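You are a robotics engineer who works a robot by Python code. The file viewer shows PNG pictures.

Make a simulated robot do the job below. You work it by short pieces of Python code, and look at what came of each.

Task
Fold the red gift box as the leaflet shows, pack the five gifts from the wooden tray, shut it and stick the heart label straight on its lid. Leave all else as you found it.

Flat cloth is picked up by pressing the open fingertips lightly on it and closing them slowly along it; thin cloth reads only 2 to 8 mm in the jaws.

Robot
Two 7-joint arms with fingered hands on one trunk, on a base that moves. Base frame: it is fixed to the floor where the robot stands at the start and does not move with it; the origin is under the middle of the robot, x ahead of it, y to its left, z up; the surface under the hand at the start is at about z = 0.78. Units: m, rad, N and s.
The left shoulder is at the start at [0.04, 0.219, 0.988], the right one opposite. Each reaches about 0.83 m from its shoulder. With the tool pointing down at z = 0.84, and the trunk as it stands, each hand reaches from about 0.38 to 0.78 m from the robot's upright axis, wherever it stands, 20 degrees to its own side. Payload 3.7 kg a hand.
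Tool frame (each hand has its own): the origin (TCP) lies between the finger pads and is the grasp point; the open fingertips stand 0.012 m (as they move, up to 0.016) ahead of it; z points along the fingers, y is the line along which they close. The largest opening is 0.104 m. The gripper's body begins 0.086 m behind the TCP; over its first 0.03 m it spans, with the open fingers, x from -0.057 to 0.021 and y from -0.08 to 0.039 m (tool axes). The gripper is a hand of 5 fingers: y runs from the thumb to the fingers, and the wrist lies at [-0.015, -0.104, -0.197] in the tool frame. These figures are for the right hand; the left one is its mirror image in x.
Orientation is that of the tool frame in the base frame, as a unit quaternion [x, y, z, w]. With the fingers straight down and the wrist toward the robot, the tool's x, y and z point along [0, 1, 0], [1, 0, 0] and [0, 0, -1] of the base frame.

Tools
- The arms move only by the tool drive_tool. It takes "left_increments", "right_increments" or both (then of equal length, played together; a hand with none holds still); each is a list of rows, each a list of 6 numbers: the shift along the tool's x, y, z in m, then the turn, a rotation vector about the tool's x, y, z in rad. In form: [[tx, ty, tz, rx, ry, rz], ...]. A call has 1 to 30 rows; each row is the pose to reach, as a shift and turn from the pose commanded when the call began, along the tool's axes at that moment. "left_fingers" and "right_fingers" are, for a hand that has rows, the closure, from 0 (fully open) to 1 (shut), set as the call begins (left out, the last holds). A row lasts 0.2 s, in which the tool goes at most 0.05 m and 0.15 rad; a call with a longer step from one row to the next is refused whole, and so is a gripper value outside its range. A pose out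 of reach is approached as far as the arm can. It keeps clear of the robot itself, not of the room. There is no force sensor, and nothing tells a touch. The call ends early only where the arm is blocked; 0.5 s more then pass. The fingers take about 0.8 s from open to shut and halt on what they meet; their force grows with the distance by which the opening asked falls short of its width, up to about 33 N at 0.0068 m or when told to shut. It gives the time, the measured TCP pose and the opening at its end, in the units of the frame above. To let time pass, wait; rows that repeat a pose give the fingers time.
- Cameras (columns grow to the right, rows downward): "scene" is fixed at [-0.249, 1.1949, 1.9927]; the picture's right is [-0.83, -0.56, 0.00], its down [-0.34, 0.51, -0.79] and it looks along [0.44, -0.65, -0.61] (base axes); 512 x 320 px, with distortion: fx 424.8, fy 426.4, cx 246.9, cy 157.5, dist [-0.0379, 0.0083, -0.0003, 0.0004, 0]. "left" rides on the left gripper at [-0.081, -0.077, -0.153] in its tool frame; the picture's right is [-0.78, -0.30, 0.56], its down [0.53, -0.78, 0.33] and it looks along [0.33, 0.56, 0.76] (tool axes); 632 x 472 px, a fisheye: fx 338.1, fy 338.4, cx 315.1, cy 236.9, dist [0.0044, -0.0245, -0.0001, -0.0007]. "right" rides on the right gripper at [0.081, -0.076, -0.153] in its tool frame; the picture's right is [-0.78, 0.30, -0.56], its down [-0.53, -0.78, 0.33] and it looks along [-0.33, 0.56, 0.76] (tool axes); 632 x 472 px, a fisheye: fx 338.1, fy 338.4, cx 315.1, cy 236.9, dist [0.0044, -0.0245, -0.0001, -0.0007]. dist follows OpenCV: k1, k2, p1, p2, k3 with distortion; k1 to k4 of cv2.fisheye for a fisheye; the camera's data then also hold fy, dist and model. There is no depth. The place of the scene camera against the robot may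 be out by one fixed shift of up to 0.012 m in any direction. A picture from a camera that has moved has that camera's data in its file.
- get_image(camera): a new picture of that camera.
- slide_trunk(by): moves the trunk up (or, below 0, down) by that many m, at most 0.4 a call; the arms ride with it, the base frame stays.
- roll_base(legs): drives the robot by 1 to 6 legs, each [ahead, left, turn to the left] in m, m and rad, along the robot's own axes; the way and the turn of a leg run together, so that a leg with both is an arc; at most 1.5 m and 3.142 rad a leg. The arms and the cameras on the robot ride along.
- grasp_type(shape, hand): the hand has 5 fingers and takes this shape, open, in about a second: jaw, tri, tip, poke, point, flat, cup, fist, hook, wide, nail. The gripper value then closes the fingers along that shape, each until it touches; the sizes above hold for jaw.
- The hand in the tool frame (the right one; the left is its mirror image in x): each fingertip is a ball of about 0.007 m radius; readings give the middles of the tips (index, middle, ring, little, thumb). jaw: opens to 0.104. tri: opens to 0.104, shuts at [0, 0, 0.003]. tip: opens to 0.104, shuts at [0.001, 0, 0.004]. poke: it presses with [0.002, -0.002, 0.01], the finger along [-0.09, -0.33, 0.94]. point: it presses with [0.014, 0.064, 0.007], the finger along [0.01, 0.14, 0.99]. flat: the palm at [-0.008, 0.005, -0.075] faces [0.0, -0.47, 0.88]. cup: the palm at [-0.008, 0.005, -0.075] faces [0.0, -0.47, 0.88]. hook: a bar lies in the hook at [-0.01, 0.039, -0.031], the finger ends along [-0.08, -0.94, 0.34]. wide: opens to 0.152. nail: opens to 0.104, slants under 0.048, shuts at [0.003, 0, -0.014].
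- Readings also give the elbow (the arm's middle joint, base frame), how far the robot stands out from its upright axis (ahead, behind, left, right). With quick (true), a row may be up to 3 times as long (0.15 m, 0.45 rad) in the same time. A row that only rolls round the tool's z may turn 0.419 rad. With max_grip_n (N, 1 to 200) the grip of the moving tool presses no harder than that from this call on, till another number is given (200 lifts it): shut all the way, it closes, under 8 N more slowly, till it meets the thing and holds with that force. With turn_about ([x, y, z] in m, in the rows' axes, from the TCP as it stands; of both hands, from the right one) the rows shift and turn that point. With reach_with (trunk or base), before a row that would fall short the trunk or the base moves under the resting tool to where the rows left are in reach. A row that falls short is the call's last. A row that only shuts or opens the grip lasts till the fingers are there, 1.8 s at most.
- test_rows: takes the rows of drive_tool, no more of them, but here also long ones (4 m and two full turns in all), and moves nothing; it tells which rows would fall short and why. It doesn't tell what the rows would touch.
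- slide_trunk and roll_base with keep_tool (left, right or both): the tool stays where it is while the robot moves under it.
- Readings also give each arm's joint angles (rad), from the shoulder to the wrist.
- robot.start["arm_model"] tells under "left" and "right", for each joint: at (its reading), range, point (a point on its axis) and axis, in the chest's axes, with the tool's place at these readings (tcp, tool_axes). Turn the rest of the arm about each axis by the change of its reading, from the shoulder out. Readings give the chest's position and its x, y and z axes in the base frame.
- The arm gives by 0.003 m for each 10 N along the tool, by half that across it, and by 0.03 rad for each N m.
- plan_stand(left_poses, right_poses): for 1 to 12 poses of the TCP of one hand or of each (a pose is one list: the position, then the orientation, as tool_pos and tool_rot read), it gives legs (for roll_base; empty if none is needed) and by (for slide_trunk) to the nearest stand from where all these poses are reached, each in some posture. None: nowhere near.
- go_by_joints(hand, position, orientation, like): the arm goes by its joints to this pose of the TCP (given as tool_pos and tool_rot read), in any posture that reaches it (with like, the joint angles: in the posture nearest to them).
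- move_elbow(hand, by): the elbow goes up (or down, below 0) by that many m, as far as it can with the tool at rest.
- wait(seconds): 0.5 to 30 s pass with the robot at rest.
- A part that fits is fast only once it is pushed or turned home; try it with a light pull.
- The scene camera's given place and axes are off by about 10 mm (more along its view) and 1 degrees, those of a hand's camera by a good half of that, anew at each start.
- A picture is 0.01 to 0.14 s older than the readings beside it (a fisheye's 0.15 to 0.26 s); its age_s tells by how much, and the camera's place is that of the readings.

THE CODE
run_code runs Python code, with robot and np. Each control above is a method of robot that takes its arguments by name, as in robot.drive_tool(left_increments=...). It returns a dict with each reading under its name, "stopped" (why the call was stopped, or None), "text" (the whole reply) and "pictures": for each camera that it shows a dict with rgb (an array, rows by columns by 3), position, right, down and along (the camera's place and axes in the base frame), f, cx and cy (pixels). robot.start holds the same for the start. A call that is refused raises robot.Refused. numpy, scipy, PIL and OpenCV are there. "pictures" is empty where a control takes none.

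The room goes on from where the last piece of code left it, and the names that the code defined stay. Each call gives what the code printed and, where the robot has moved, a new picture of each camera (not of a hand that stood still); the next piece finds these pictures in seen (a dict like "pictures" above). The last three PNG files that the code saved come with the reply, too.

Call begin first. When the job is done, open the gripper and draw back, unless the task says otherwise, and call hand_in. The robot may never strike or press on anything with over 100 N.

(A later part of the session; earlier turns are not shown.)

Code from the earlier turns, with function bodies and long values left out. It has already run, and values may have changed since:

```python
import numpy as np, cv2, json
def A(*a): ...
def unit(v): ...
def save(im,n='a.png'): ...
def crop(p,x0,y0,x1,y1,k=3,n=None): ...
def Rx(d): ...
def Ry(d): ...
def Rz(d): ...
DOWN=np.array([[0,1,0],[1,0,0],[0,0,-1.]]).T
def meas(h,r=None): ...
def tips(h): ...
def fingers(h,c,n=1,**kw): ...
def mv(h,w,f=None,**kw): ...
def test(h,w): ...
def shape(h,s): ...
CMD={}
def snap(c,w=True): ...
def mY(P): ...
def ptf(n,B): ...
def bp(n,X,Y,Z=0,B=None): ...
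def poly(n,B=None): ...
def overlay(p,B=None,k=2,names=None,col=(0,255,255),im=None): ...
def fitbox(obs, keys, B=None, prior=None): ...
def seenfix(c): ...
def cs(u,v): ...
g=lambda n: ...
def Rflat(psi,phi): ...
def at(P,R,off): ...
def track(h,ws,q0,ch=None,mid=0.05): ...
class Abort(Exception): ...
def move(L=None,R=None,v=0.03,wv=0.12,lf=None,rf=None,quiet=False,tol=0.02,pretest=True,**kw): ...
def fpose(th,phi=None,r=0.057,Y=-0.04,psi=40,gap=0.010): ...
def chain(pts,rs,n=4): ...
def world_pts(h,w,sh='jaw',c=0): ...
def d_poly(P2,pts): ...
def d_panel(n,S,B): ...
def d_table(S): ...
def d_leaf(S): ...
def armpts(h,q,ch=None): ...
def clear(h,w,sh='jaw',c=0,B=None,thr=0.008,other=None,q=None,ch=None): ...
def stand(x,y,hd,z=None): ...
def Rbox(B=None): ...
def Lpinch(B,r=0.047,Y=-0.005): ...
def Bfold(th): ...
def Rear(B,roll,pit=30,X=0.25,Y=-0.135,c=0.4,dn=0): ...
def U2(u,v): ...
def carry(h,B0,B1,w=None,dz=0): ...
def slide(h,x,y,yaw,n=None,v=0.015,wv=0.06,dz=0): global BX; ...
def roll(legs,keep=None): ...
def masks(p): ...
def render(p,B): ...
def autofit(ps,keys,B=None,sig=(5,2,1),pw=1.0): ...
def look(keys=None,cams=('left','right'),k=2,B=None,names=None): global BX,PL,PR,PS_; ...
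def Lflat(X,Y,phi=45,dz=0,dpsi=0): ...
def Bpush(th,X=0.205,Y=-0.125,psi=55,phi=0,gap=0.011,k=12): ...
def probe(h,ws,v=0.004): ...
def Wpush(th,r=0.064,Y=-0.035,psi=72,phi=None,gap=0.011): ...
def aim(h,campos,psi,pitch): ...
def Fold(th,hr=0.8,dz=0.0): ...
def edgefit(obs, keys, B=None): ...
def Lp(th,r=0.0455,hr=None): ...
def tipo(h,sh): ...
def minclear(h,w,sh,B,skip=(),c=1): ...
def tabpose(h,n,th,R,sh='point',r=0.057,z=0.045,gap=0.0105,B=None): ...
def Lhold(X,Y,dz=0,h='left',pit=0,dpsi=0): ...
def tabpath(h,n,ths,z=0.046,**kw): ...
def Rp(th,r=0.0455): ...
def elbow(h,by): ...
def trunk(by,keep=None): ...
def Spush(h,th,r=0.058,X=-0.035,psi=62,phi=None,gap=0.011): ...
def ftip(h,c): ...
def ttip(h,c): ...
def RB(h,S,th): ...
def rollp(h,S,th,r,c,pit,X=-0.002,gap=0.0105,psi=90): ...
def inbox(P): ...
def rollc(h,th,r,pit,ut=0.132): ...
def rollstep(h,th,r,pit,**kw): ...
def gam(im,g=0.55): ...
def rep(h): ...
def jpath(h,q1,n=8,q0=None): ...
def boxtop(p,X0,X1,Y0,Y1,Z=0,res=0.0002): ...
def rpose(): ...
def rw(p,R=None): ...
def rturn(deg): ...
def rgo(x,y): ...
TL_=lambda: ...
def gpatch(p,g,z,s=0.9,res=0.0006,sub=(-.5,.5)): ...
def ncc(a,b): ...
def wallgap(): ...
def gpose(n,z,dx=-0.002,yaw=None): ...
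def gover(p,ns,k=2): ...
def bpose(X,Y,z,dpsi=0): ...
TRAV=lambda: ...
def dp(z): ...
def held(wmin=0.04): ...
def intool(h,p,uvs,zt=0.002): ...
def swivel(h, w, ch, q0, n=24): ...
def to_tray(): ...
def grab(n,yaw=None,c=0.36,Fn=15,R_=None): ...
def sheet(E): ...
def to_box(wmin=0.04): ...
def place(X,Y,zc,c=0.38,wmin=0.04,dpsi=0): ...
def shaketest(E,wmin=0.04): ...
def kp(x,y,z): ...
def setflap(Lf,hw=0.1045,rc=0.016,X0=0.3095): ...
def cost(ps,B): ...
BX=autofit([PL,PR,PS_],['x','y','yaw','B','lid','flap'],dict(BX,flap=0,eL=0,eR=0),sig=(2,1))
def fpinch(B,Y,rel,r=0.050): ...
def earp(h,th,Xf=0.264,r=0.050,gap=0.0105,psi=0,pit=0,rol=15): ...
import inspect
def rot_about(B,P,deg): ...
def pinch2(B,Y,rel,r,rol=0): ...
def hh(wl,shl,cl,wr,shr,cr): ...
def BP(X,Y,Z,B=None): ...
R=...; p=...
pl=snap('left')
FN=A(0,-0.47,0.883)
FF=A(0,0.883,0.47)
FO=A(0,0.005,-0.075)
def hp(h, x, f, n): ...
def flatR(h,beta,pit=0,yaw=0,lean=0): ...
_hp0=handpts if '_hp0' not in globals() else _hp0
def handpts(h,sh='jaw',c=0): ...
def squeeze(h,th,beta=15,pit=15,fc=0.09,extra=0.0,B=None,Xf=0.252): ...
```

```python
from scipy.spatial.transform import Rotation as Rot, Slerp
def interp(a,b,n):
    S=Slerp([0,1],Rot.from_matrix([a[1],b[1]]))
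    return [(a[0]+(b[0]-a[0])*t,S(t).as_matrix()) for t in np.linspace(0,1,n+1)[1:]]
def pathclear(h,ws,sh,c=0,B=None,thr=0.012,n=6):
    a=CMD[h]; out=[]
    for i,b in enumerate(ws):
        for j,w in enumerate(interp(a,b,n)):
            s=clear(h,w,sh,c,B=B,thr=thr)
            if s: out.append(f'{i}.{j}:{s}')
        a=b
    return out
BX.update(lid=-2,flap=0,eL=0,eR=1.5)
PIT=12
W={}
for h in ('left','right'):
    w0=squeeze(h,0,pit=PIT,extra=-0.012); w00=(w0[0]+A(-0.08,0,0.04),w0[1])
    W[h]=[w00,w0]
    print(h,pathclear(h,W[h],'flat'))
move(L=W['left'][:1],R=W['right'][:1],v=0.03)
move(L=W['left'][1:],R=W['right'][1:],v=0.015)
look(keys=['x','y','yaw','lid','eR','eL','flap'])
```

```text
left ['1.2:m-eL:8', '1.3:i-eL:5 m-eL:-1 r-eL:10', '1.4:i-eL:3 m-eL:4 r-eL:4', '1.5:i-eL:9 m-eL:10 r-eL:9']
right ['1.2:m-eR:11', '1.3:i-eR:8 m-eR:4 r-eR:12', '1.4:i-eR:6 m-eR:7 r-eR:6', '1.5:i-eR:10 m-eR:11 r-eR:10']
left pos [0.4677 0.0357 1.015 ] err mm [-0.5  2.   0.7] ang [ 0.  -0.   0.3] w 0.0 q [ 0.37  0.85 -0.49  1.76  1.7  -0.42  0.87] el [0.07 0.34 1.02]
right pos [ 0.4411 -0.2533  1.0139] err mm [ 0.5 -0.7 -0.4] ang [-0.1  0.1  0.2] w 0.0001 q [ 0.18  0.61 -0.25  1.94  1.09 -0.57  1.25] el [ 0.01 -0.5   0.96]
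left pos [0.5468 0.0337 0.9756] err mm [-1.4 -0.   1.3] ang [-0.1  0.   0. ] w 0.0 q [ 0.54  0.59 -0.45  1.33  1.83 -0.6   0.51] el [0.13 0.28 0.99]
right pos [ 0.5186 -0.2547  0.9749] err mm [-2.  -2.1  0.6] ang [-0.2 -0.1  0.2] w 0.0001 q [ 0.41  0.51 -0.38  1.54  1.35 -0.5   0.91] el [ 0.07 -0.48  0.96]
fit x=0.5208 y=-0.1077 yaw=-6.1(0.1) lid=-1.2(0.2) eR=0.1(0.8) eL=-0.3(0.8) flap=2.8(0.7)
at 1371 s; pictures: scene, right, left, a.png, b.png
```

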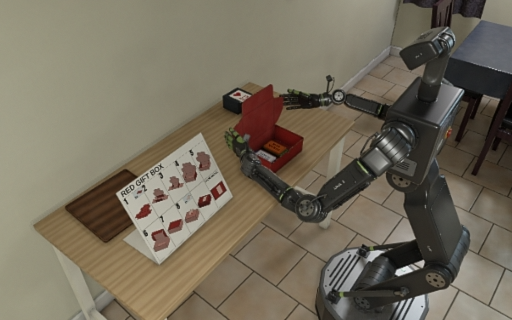

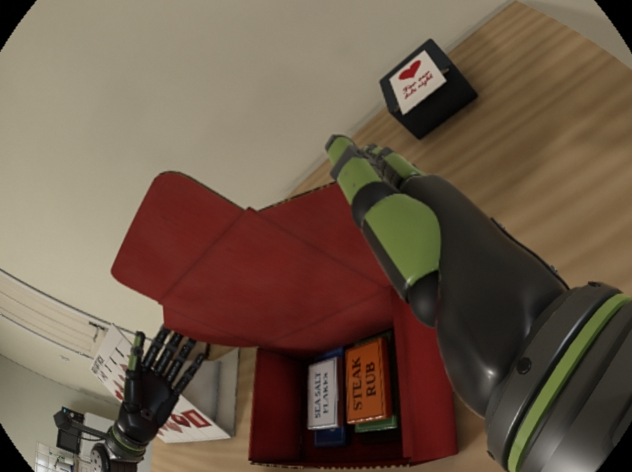

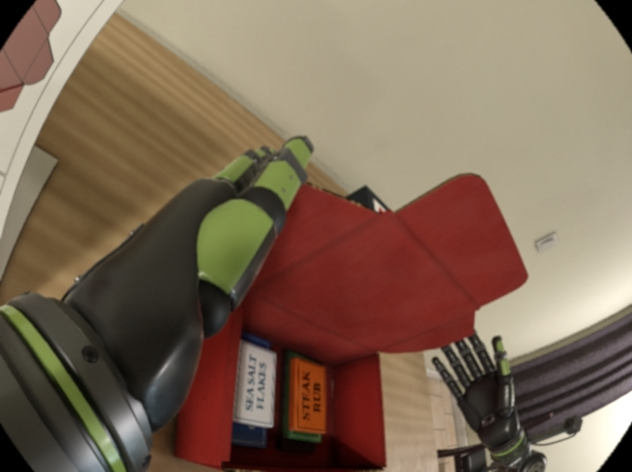

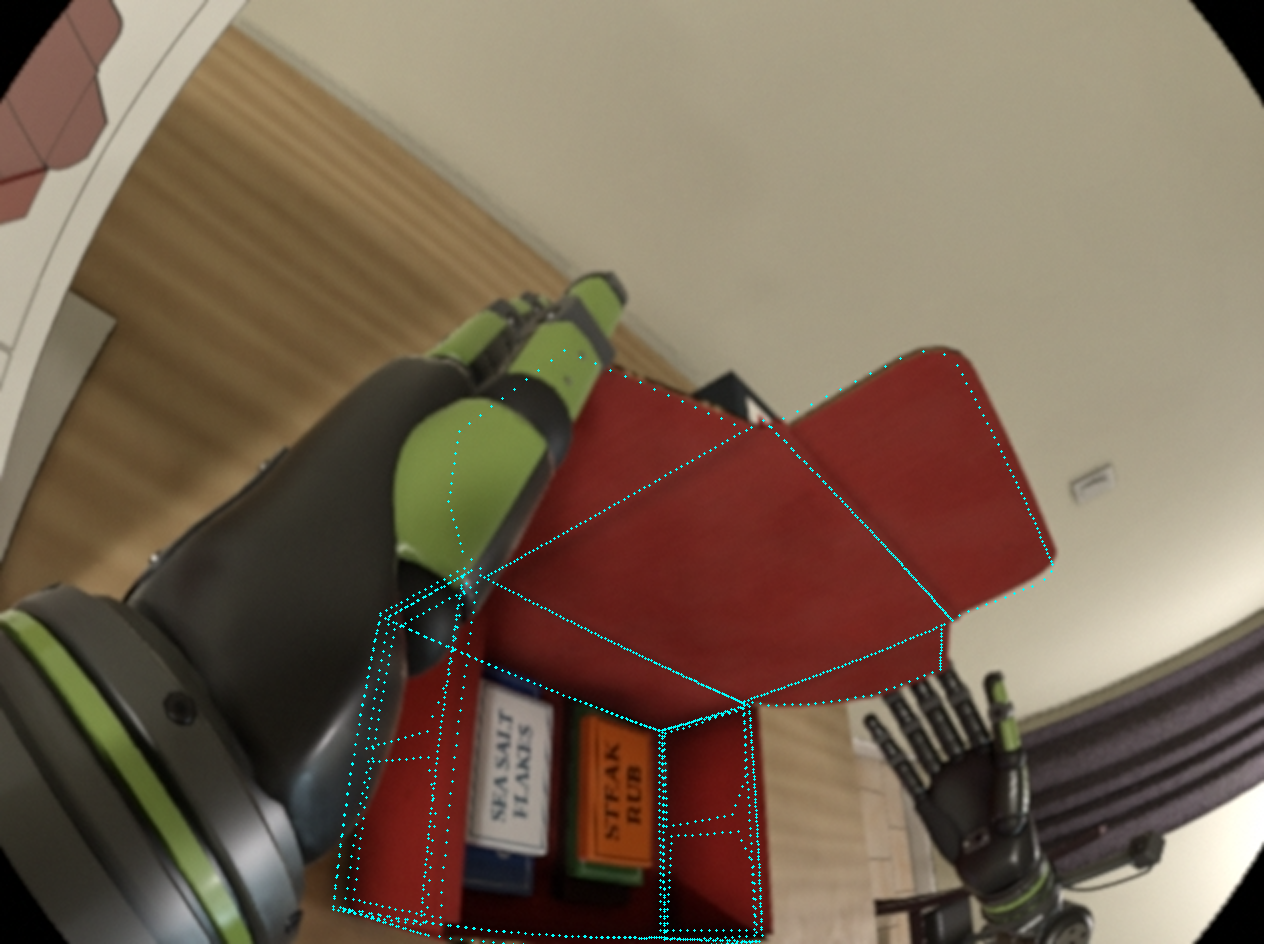

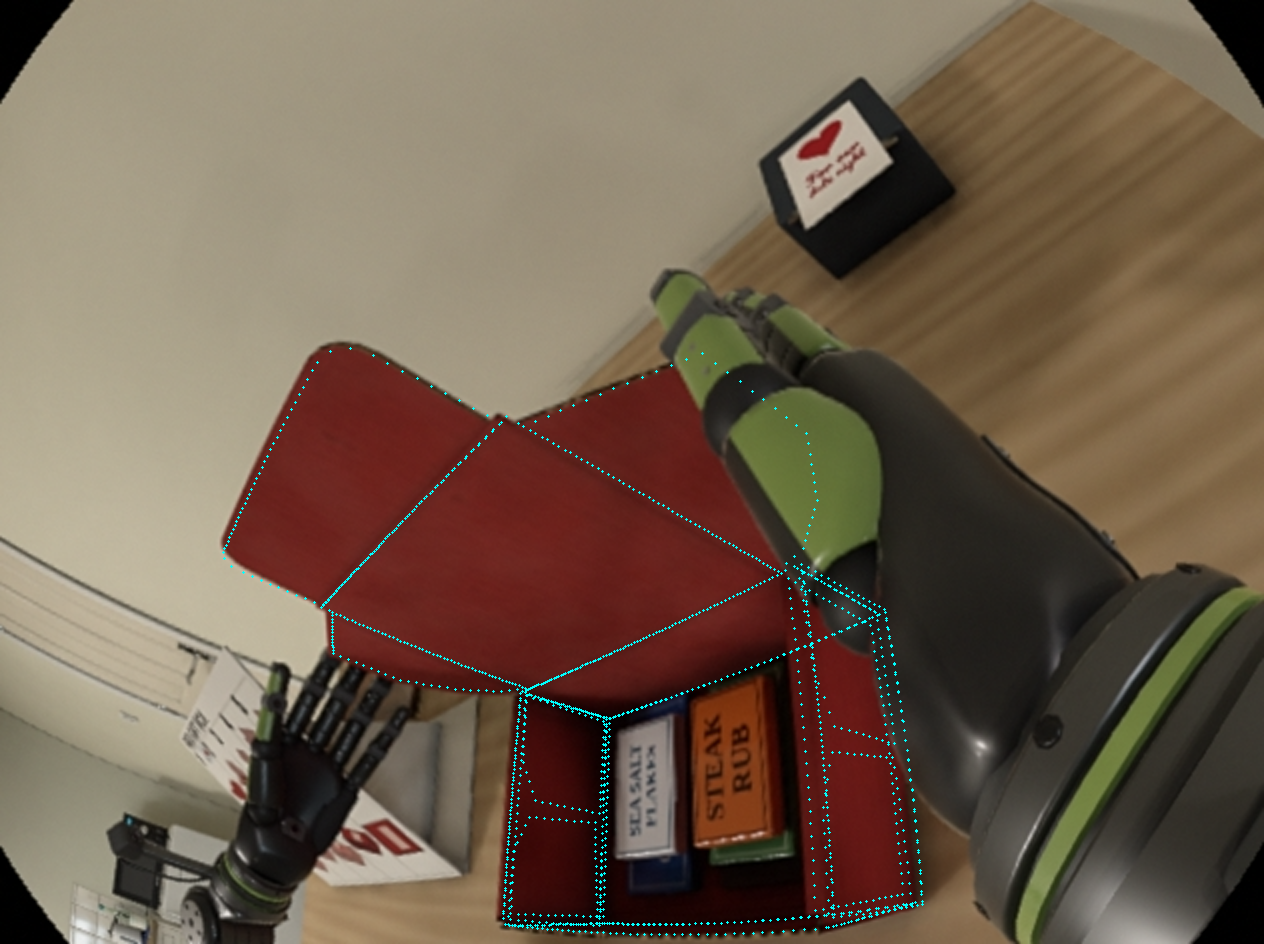

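```python
BX.update(x=0.5195,yaw=-5.9,lid=-1.5,flap=0,eL=0,eR=0)
BQ=dict(BX)
def sq(ths,extra=0.002,**k):
    return {h:[squeeze(h,th,pit=PIT,B=BQ,extra=(extra if np.isscalar(extra) else extra[i]),**k) for i,th in enumerate(ths)] for h in ('left','right')}
S=sq([0,0,5,10,15,20,25,30,35],extra=[-0.006,-0.002,0.001,0.002,0.002,0.002,0.002,0.002,0.002])
move(L=S['left'],R=S['right'],v=0.004)
BX.update(eL=33,eR=33)
look(keys=['x','y','yaw','lid','eR','eL','flap'])
```

```text
left pos [0.5084 0.017  0.9765] err mm [0.1 4.3 0.4] ang [ 0.3 -0.   0.7] w 0.0 q [ 0.45  0.68 -0.52  1.54  1.74 -0.46  0.68] el [0.1 0.3 1. ]
right pos [ 0.4841 -0.2259  0.9763] err mm [ 0.2 -2.7  0.2] ang [-0.4  0.2 -0.7] w 0.0001 q [ 0.28  0.48 -0.34  1.73  1.06 -0.51  1.16] el [ 0.05 -0.46  0.95]
fit x=0.5086 y=-0.1075 yaw=-4.9(0.1) lid=4.7(0.2) eR=14.6(0.9) eL=15.0(0.8) flap=-0.6(0.7)
at 1375 s; pictures: scene, right, left, a.png, b.png
```

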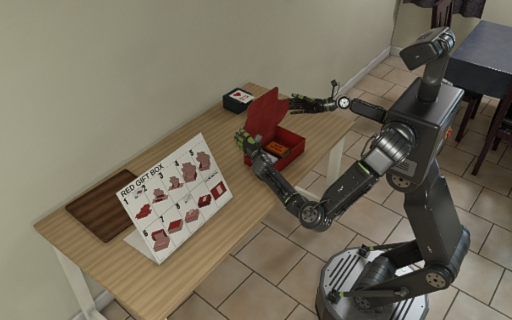

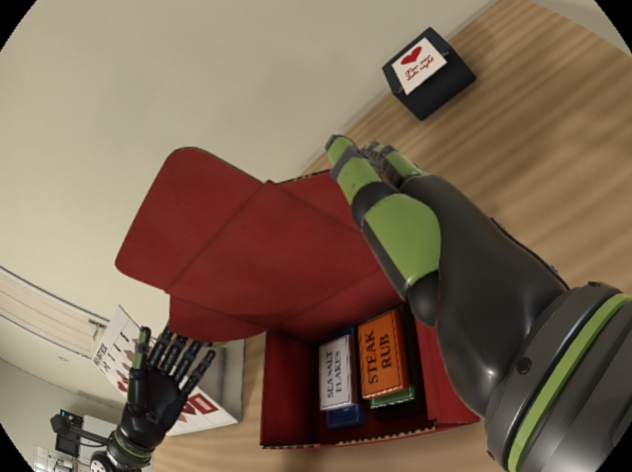

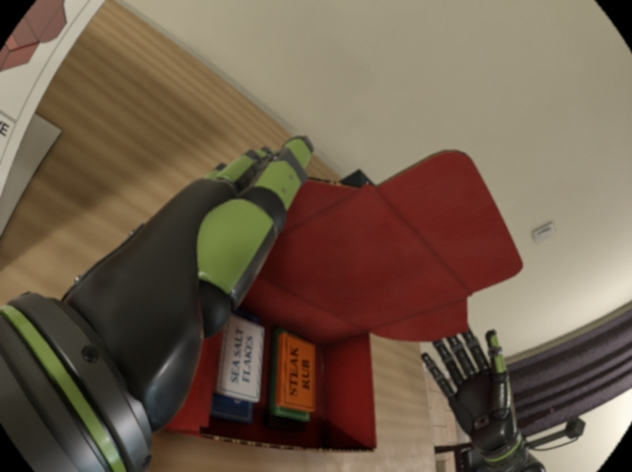

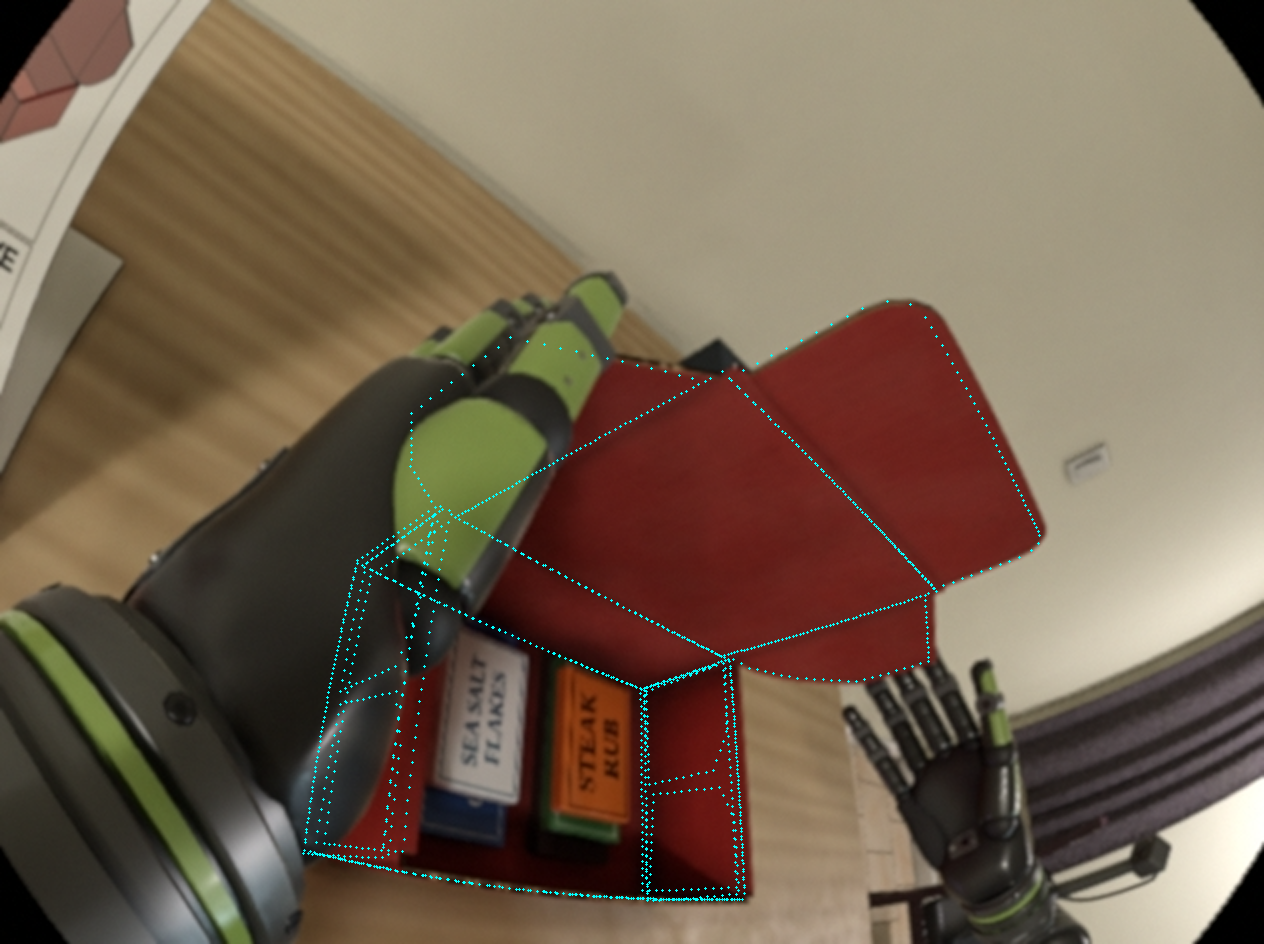

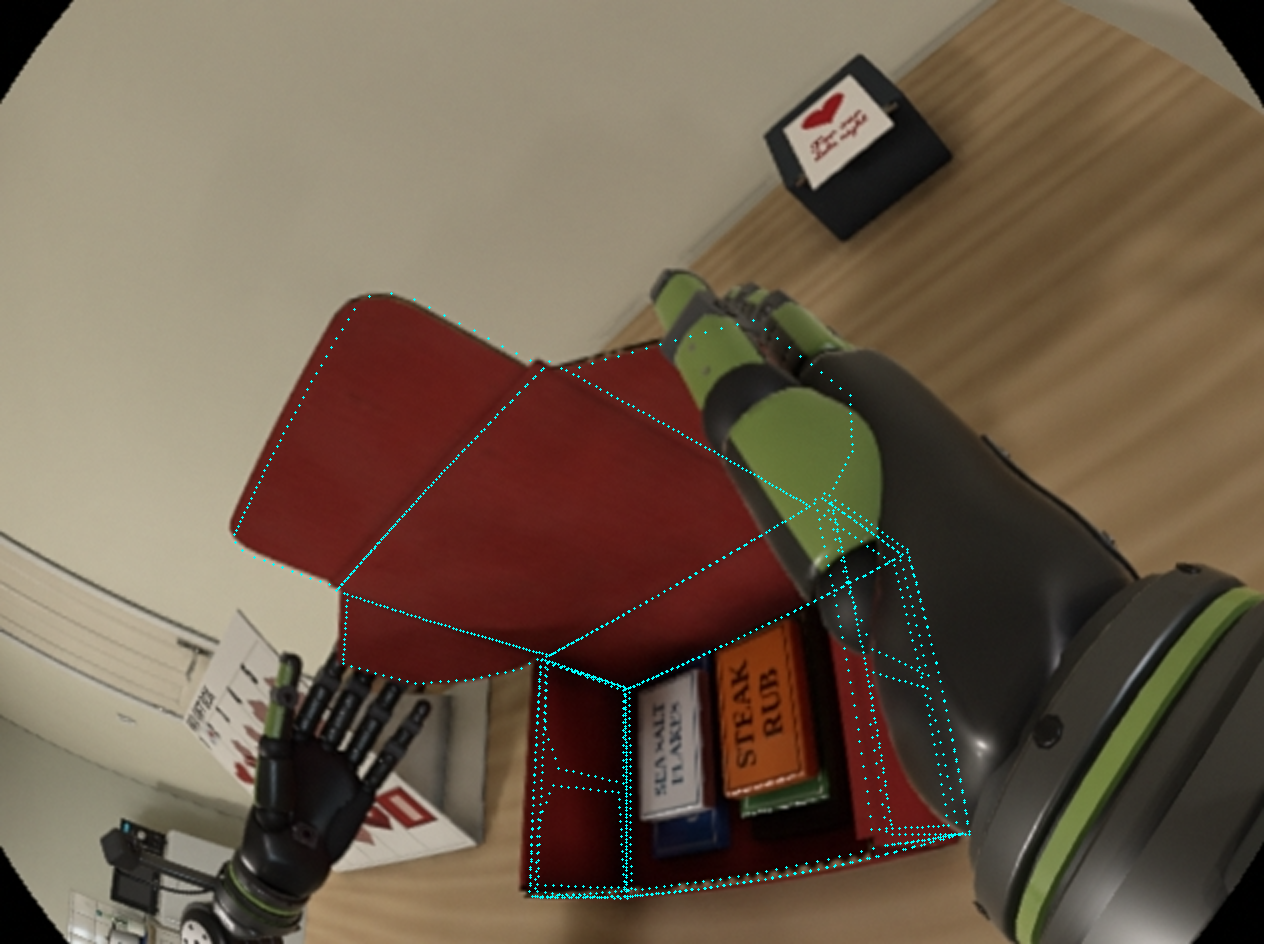

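```python
def fdef():
    for h in ('right','left'):
        p,R=meas(h)[:2]; T=(tips(h)-p)@R
        print(h,'n mm',np.round((T-FO)@FN*1000,1),'f',np.round((T-FO)@FF*1000))
fdef()
BQ=dict(BX,x=0.513,yaw=-5.3,lid=-3,flap=0)
S=sq([38,44,50],extra=[0.004,0.004,0.004])
print([np.round(w[0],4) for w in S['left']],CMD['left'][0])
move(L=S['left'],R=S['right'],v=0.003)
fdef()
BX.update(eL=45,eR=45,lid=0)
look(keys=['x','y','yaw','lid','eR','eL','flap'])
```

```text
right n mm [ 1.5  1.1 -2.1  1.5  0.3] f [105. 115. 107.  81.  59.]
left n mm [3.  1.9 0.2 5.3 0.5] f [104. 115. 106.  80.  58.]
[array([0.4998, 0.0088, 0.9772]), array([0.4938, 0.0048, 0.9776]), array([0.4884, 0.0002, 0.9779])] [0.5083 0.0127 0.9761]
left pos [0.4883 0.0027 0.9788] err mm [-0.1  2.5  0.9] ang [ 0.4 -0.1  0.6] w 0.0958 q [ 0.42  0.73 -0.57  1.65  1.62 -0.38  0.84] el [0.09 0.31 1.  ]
right pos [ 0.469  -0.2109  0.9784] err mm [ 0.  -2.1  0.5] ang [-0.2  0.3 -0.2] w 0.0001 q [ 0.25  0.46 -0.34  1.79  1.   -0.52  1.2 ] el [ 0.04 -0.46  0.94]
right n mm [-5.9  2.   1.8  1.5  0.3] f [104. 115. 107.  81.  59.]
left n mm [1.6 1.9 4.2 5.7 0.5] f [103. 115. 106.  79.  58.]
fit x=0.5084 y=-0.1077 yaw=-5.5(0.2) lid=1.8(0.2) eR=36.3(1.2) eL=35.6(1.4) flap=-3.1(0.9)
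at 1378 s; pictures: scene, right, left, a.png, b.png
```

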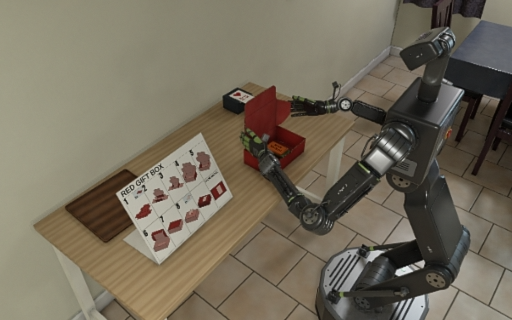

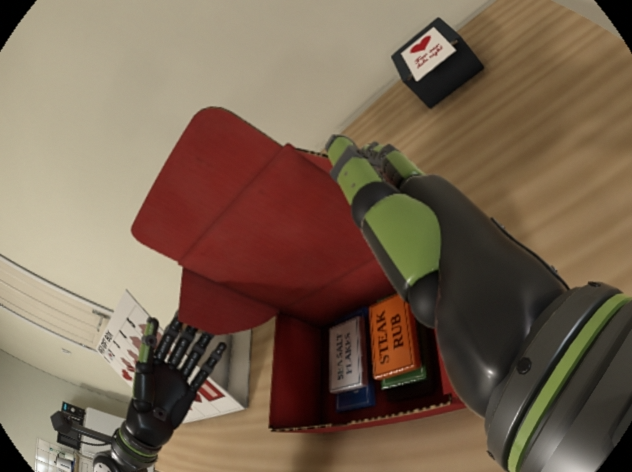

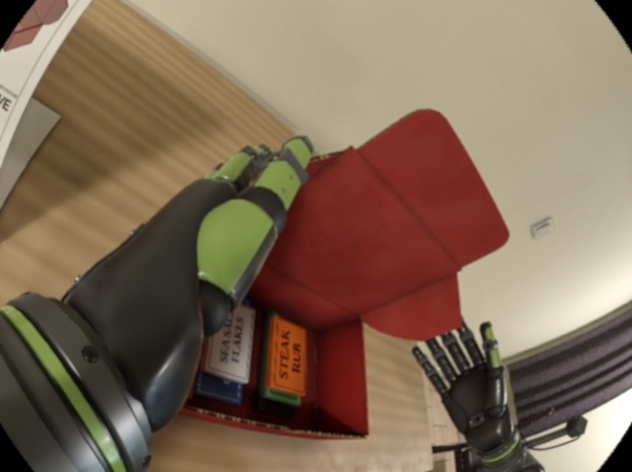

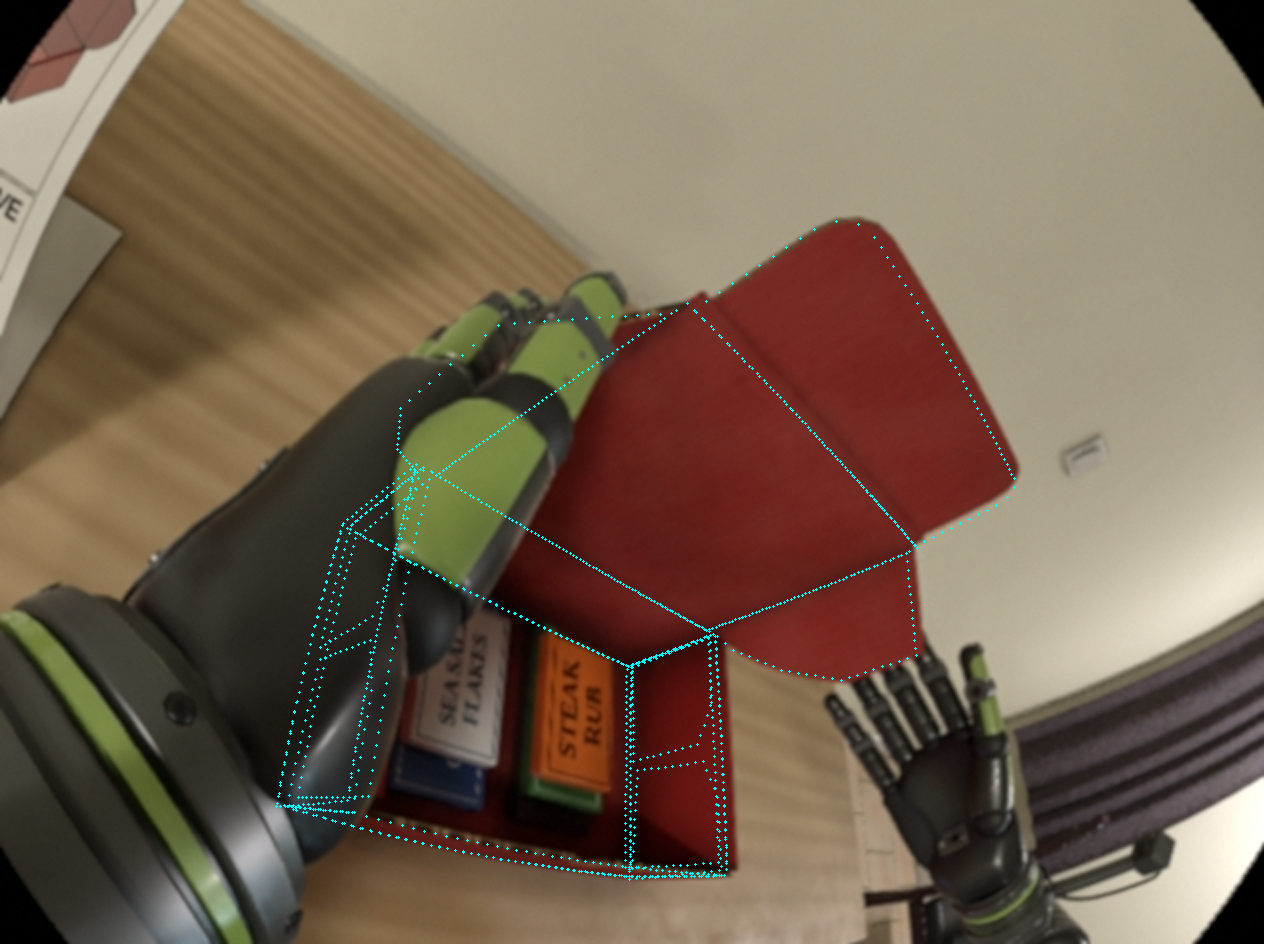

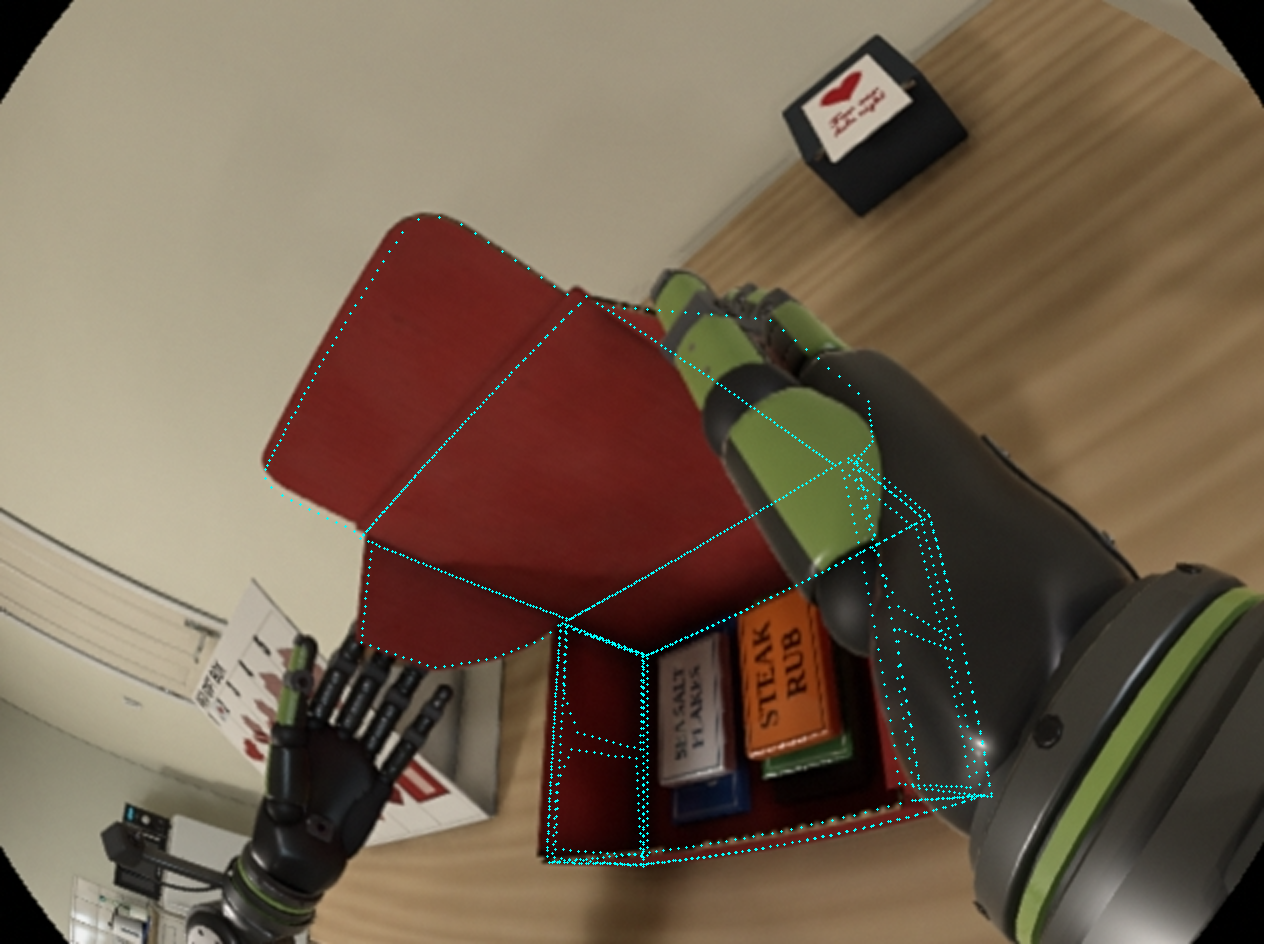

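```python
def edge_in_hand(B=None):
    B=B or BX
    for h,n,sg in (('right','eR',-1),('left','eL',1)):
        p,R=meas(h)[:2]
        o=[]
        for Xf in (0.225,0.279):
            E=(bp(n,Xf,sg*0.1778,-0.002,B)-p)@R-FO
            o.append(np.round([E[0]*(-sg)*1000,E@FF*1000,E@FN*1000],1))
        # tips in ear frame
        O=bp(n,0,sg*0.1095,0,B); ex=bp(n,1,sg*0.1095,0,B)-O; er=bp(n,0,sg*1.1095,0,B)-O; ez=bp(n,0,sg*0.1095,1,B)-O
        T=tips(h)[:3]-O
        print(h,'edge(x,f,n)',o,' tips(Xf,r,Z)',np.round(np.c_[T@ex,T@er,T@ez]*1000).tolist())
edge_in_hand()
BQ=dict(BX,x=0.510,yaw=-5.5,lid=-3,flap=0)
S=sq([56,62,68,74],extra=0.005,fc=0.088)
print([np.round(w[0],4) for w in S['left']],CMD['left'][0])
move(L=S['left'],R=S['right'],v=0.003)
fdef()
BX.update(eL=65,eR=65,lid=0,flap=0)
look(keys=['x','y','yaw','lid','eR','eL','flap'])
edge_in_hand()
```

```text
right edge(x,f,n) [array([-41.4,  92.6,  -6.9]), array([11.2, 80.4, -6.8])]  tips(Xf,r,Z) [[275.0, 45.0, -10.0], [249.0, 39.0, -14.0], [231.0, 52.0, -5.0]]
left edge(x,f,n) [array([-41.5,  94.9,  -4.7]), array([11.1, 82.9, -4.9])]  tips(Xf,r,Z) [[276.0, 49.0, -10.0], [250.0, 44.0, -14.0], [231.0, 54.0, -4.0]]
[array([ 0.4825, -0.0067,  0.9778]), array([ 0.4781, -0.0123,  0.9781]), array([ 0.4743, -0.0182,  0.9783]), array([ 0.4715, -0.0218,  0.9785])] [0.4884 0.0002 0.9779]
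left pos [ 0.4715 -0.0189  0.9787] err mm [0.  2.9 0.2] ang [ 0.1 -0.1  0.5] w 0.0 q [ 0.41  0.73 -0.61  1.73  1.45 -0.33  1.01] el [0.09 0.31 1.  ]
right pos [ 0.4554 -0.1863  0.9777] err mm [-0.4 -1.6 -0.8] ang [-0.1  0.3 -0. ] w 0.0959 q [ 0.21  0.39 -0.33  1.85  0.87 -0.56  1.26] el [ 0.03 -0.44  0.93]
right n mm [1.2 1.5 1.6 1.5 0.3] f [104. 115. 106.  81.  59.]
left n mm [2.4 1.9 1.3 5.5 0.5] f [104. 115. 107.  80.  58.]
fit x=0.5071 y=-0.1081 yaw=-5.3(0.2) lid=3.2(0.2) eR=59.1(1.2) eL=58.4(1.5) flap=-2.9(1.0)
right edge(x,f,n) [array([-43.6,  87.2,  -9. ]), array([ 8.7, 73.7, -8.6])]  tips(Xf,r,Z) [[274.0, 36.0, -0.0], [249.0, 32.0, -2.0], [231.0, 45.0, 2.0]]
left edge(x,f,n) [array([-45.3,  87.2,  -7. ]), array([ 7.1, 74. , -6.8])]  tips(Xf,r,Z) [[277.0, 39.0, -5.0], [251.0, 31.0, -5.0], [232.0, 45.0, -1.0]]
at 1382 s; pictures: scene, right, left, a.png, b.png
```

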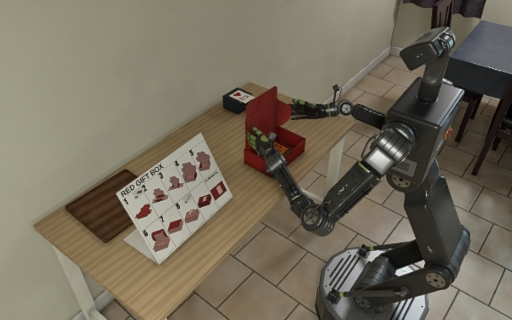

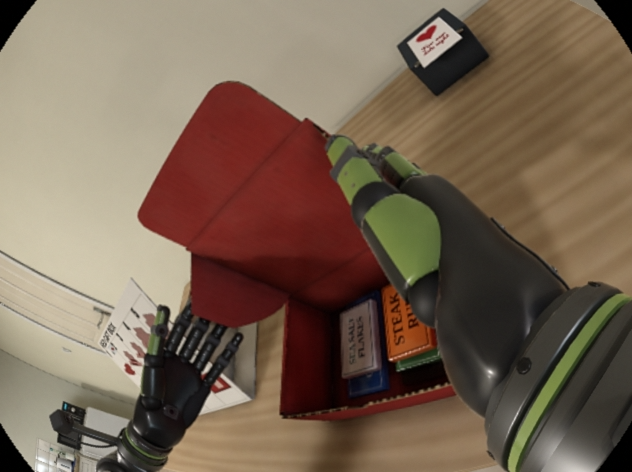

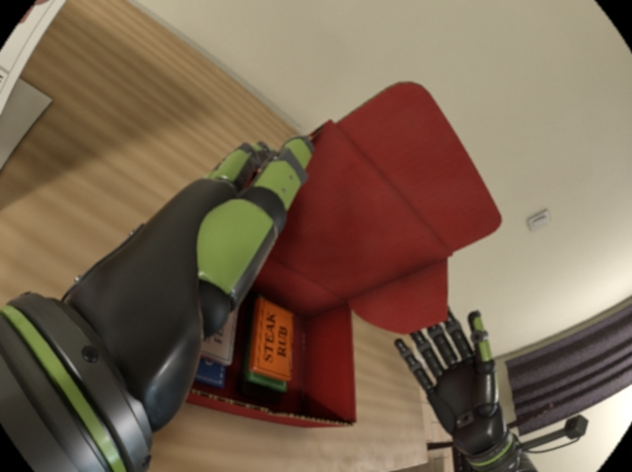

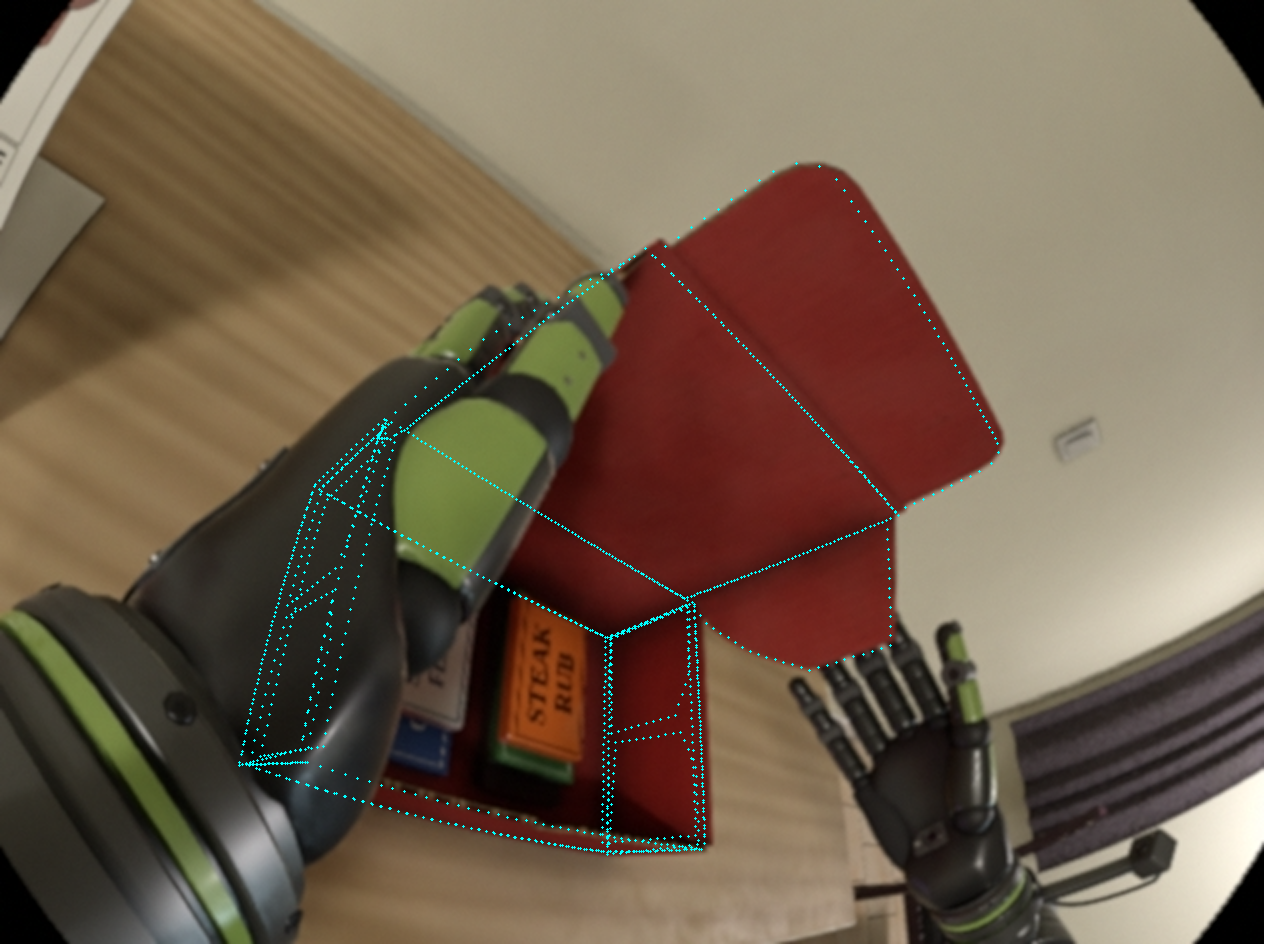

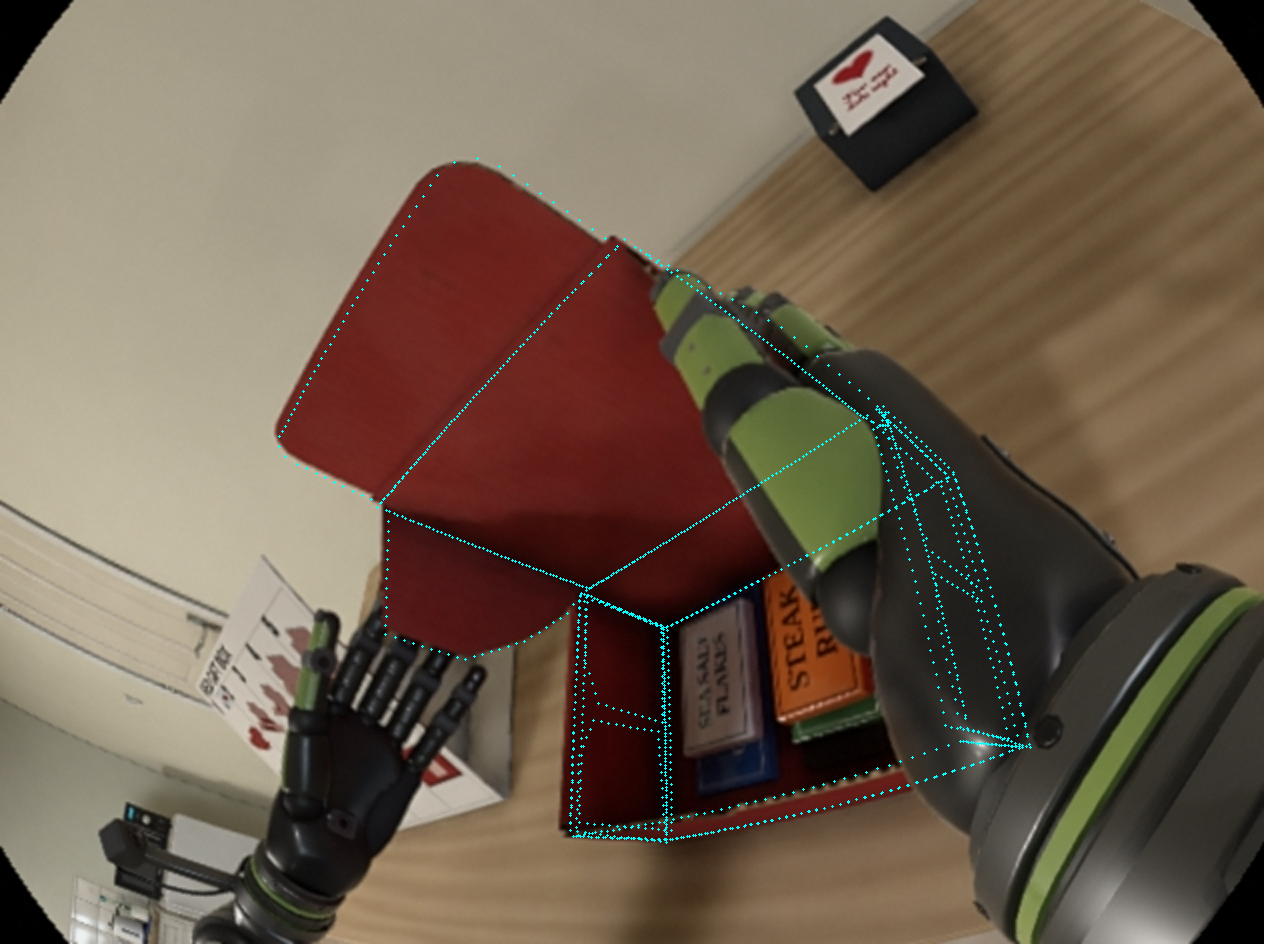

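```python
Rb=Rz(BX['yaw'])
move(L=[(CMD['left'][0]+Rb@A(0.005,0.02,0),CMD['left'][1]),(CMD['left'][0]+Rb@A(0.0,0.05,0),CMD['left'][1])],R=[(CMD['right'][0]+Rb@A(0.005,-0.02,0),CMD['right'][1]),(CMD['right'][0]+Rb@A(0.0,-0.05,0),CMD['right'][1])],v=0.006)
BX.update(eL=45,eR=45,lid=0,flap=0)
look(keys=['x','y','yaw','lid','eR','eL','flap'])
edge_in_hand()
```

```text
left pos [0.4759 0.0295 0.9805] err mm [-0.2  1.5  2. ] ang [ 0.4 -0.1  0.1] w 0.0 q [ 0.35  0.76 -0.48  1.67  1.75 -0.44  0.71] el [0.07 0.33 1.  ]
right pos [ 0.4521 -0.2349  0.9799] err mm [ 1.  -0.4  1.4] ang [-0.   0.2  0.3] w 0.0958 q [ 0.19  0.55 -0.31  1.84  1.11 -0.5   1.16] el [ 0.02 -0.49  0.94]
fit x=0.5058 y=-0.1076 yaw=-5.9(0.1) lid=3.2(0.2) eR=38.2(1.1) eL=41.1(1.3) flap=-2.2(0.9)
right edge(x,f,n) [array([-40.8, 106.2,  16.7]), array([11.5, 92.9, 17.2])]  tips(Xf,r,Z) [[276.0, 70.0, -21.0], [251.0, 65.0, -24.0], [233.0, 76.0, -15.0]]
left edge(x,f,n) [array([-41.4, 109.3,  21.4]), array([10.9, 96. , 21.5])]  tips(Xf,r,Z) [[278.0, 73.0, -24.0], [253.0, 69.0, -26.0], [234.0, 80.0, -18.0]]
at 1384 s; pictures: scene, right, left, a.png, b.png
```

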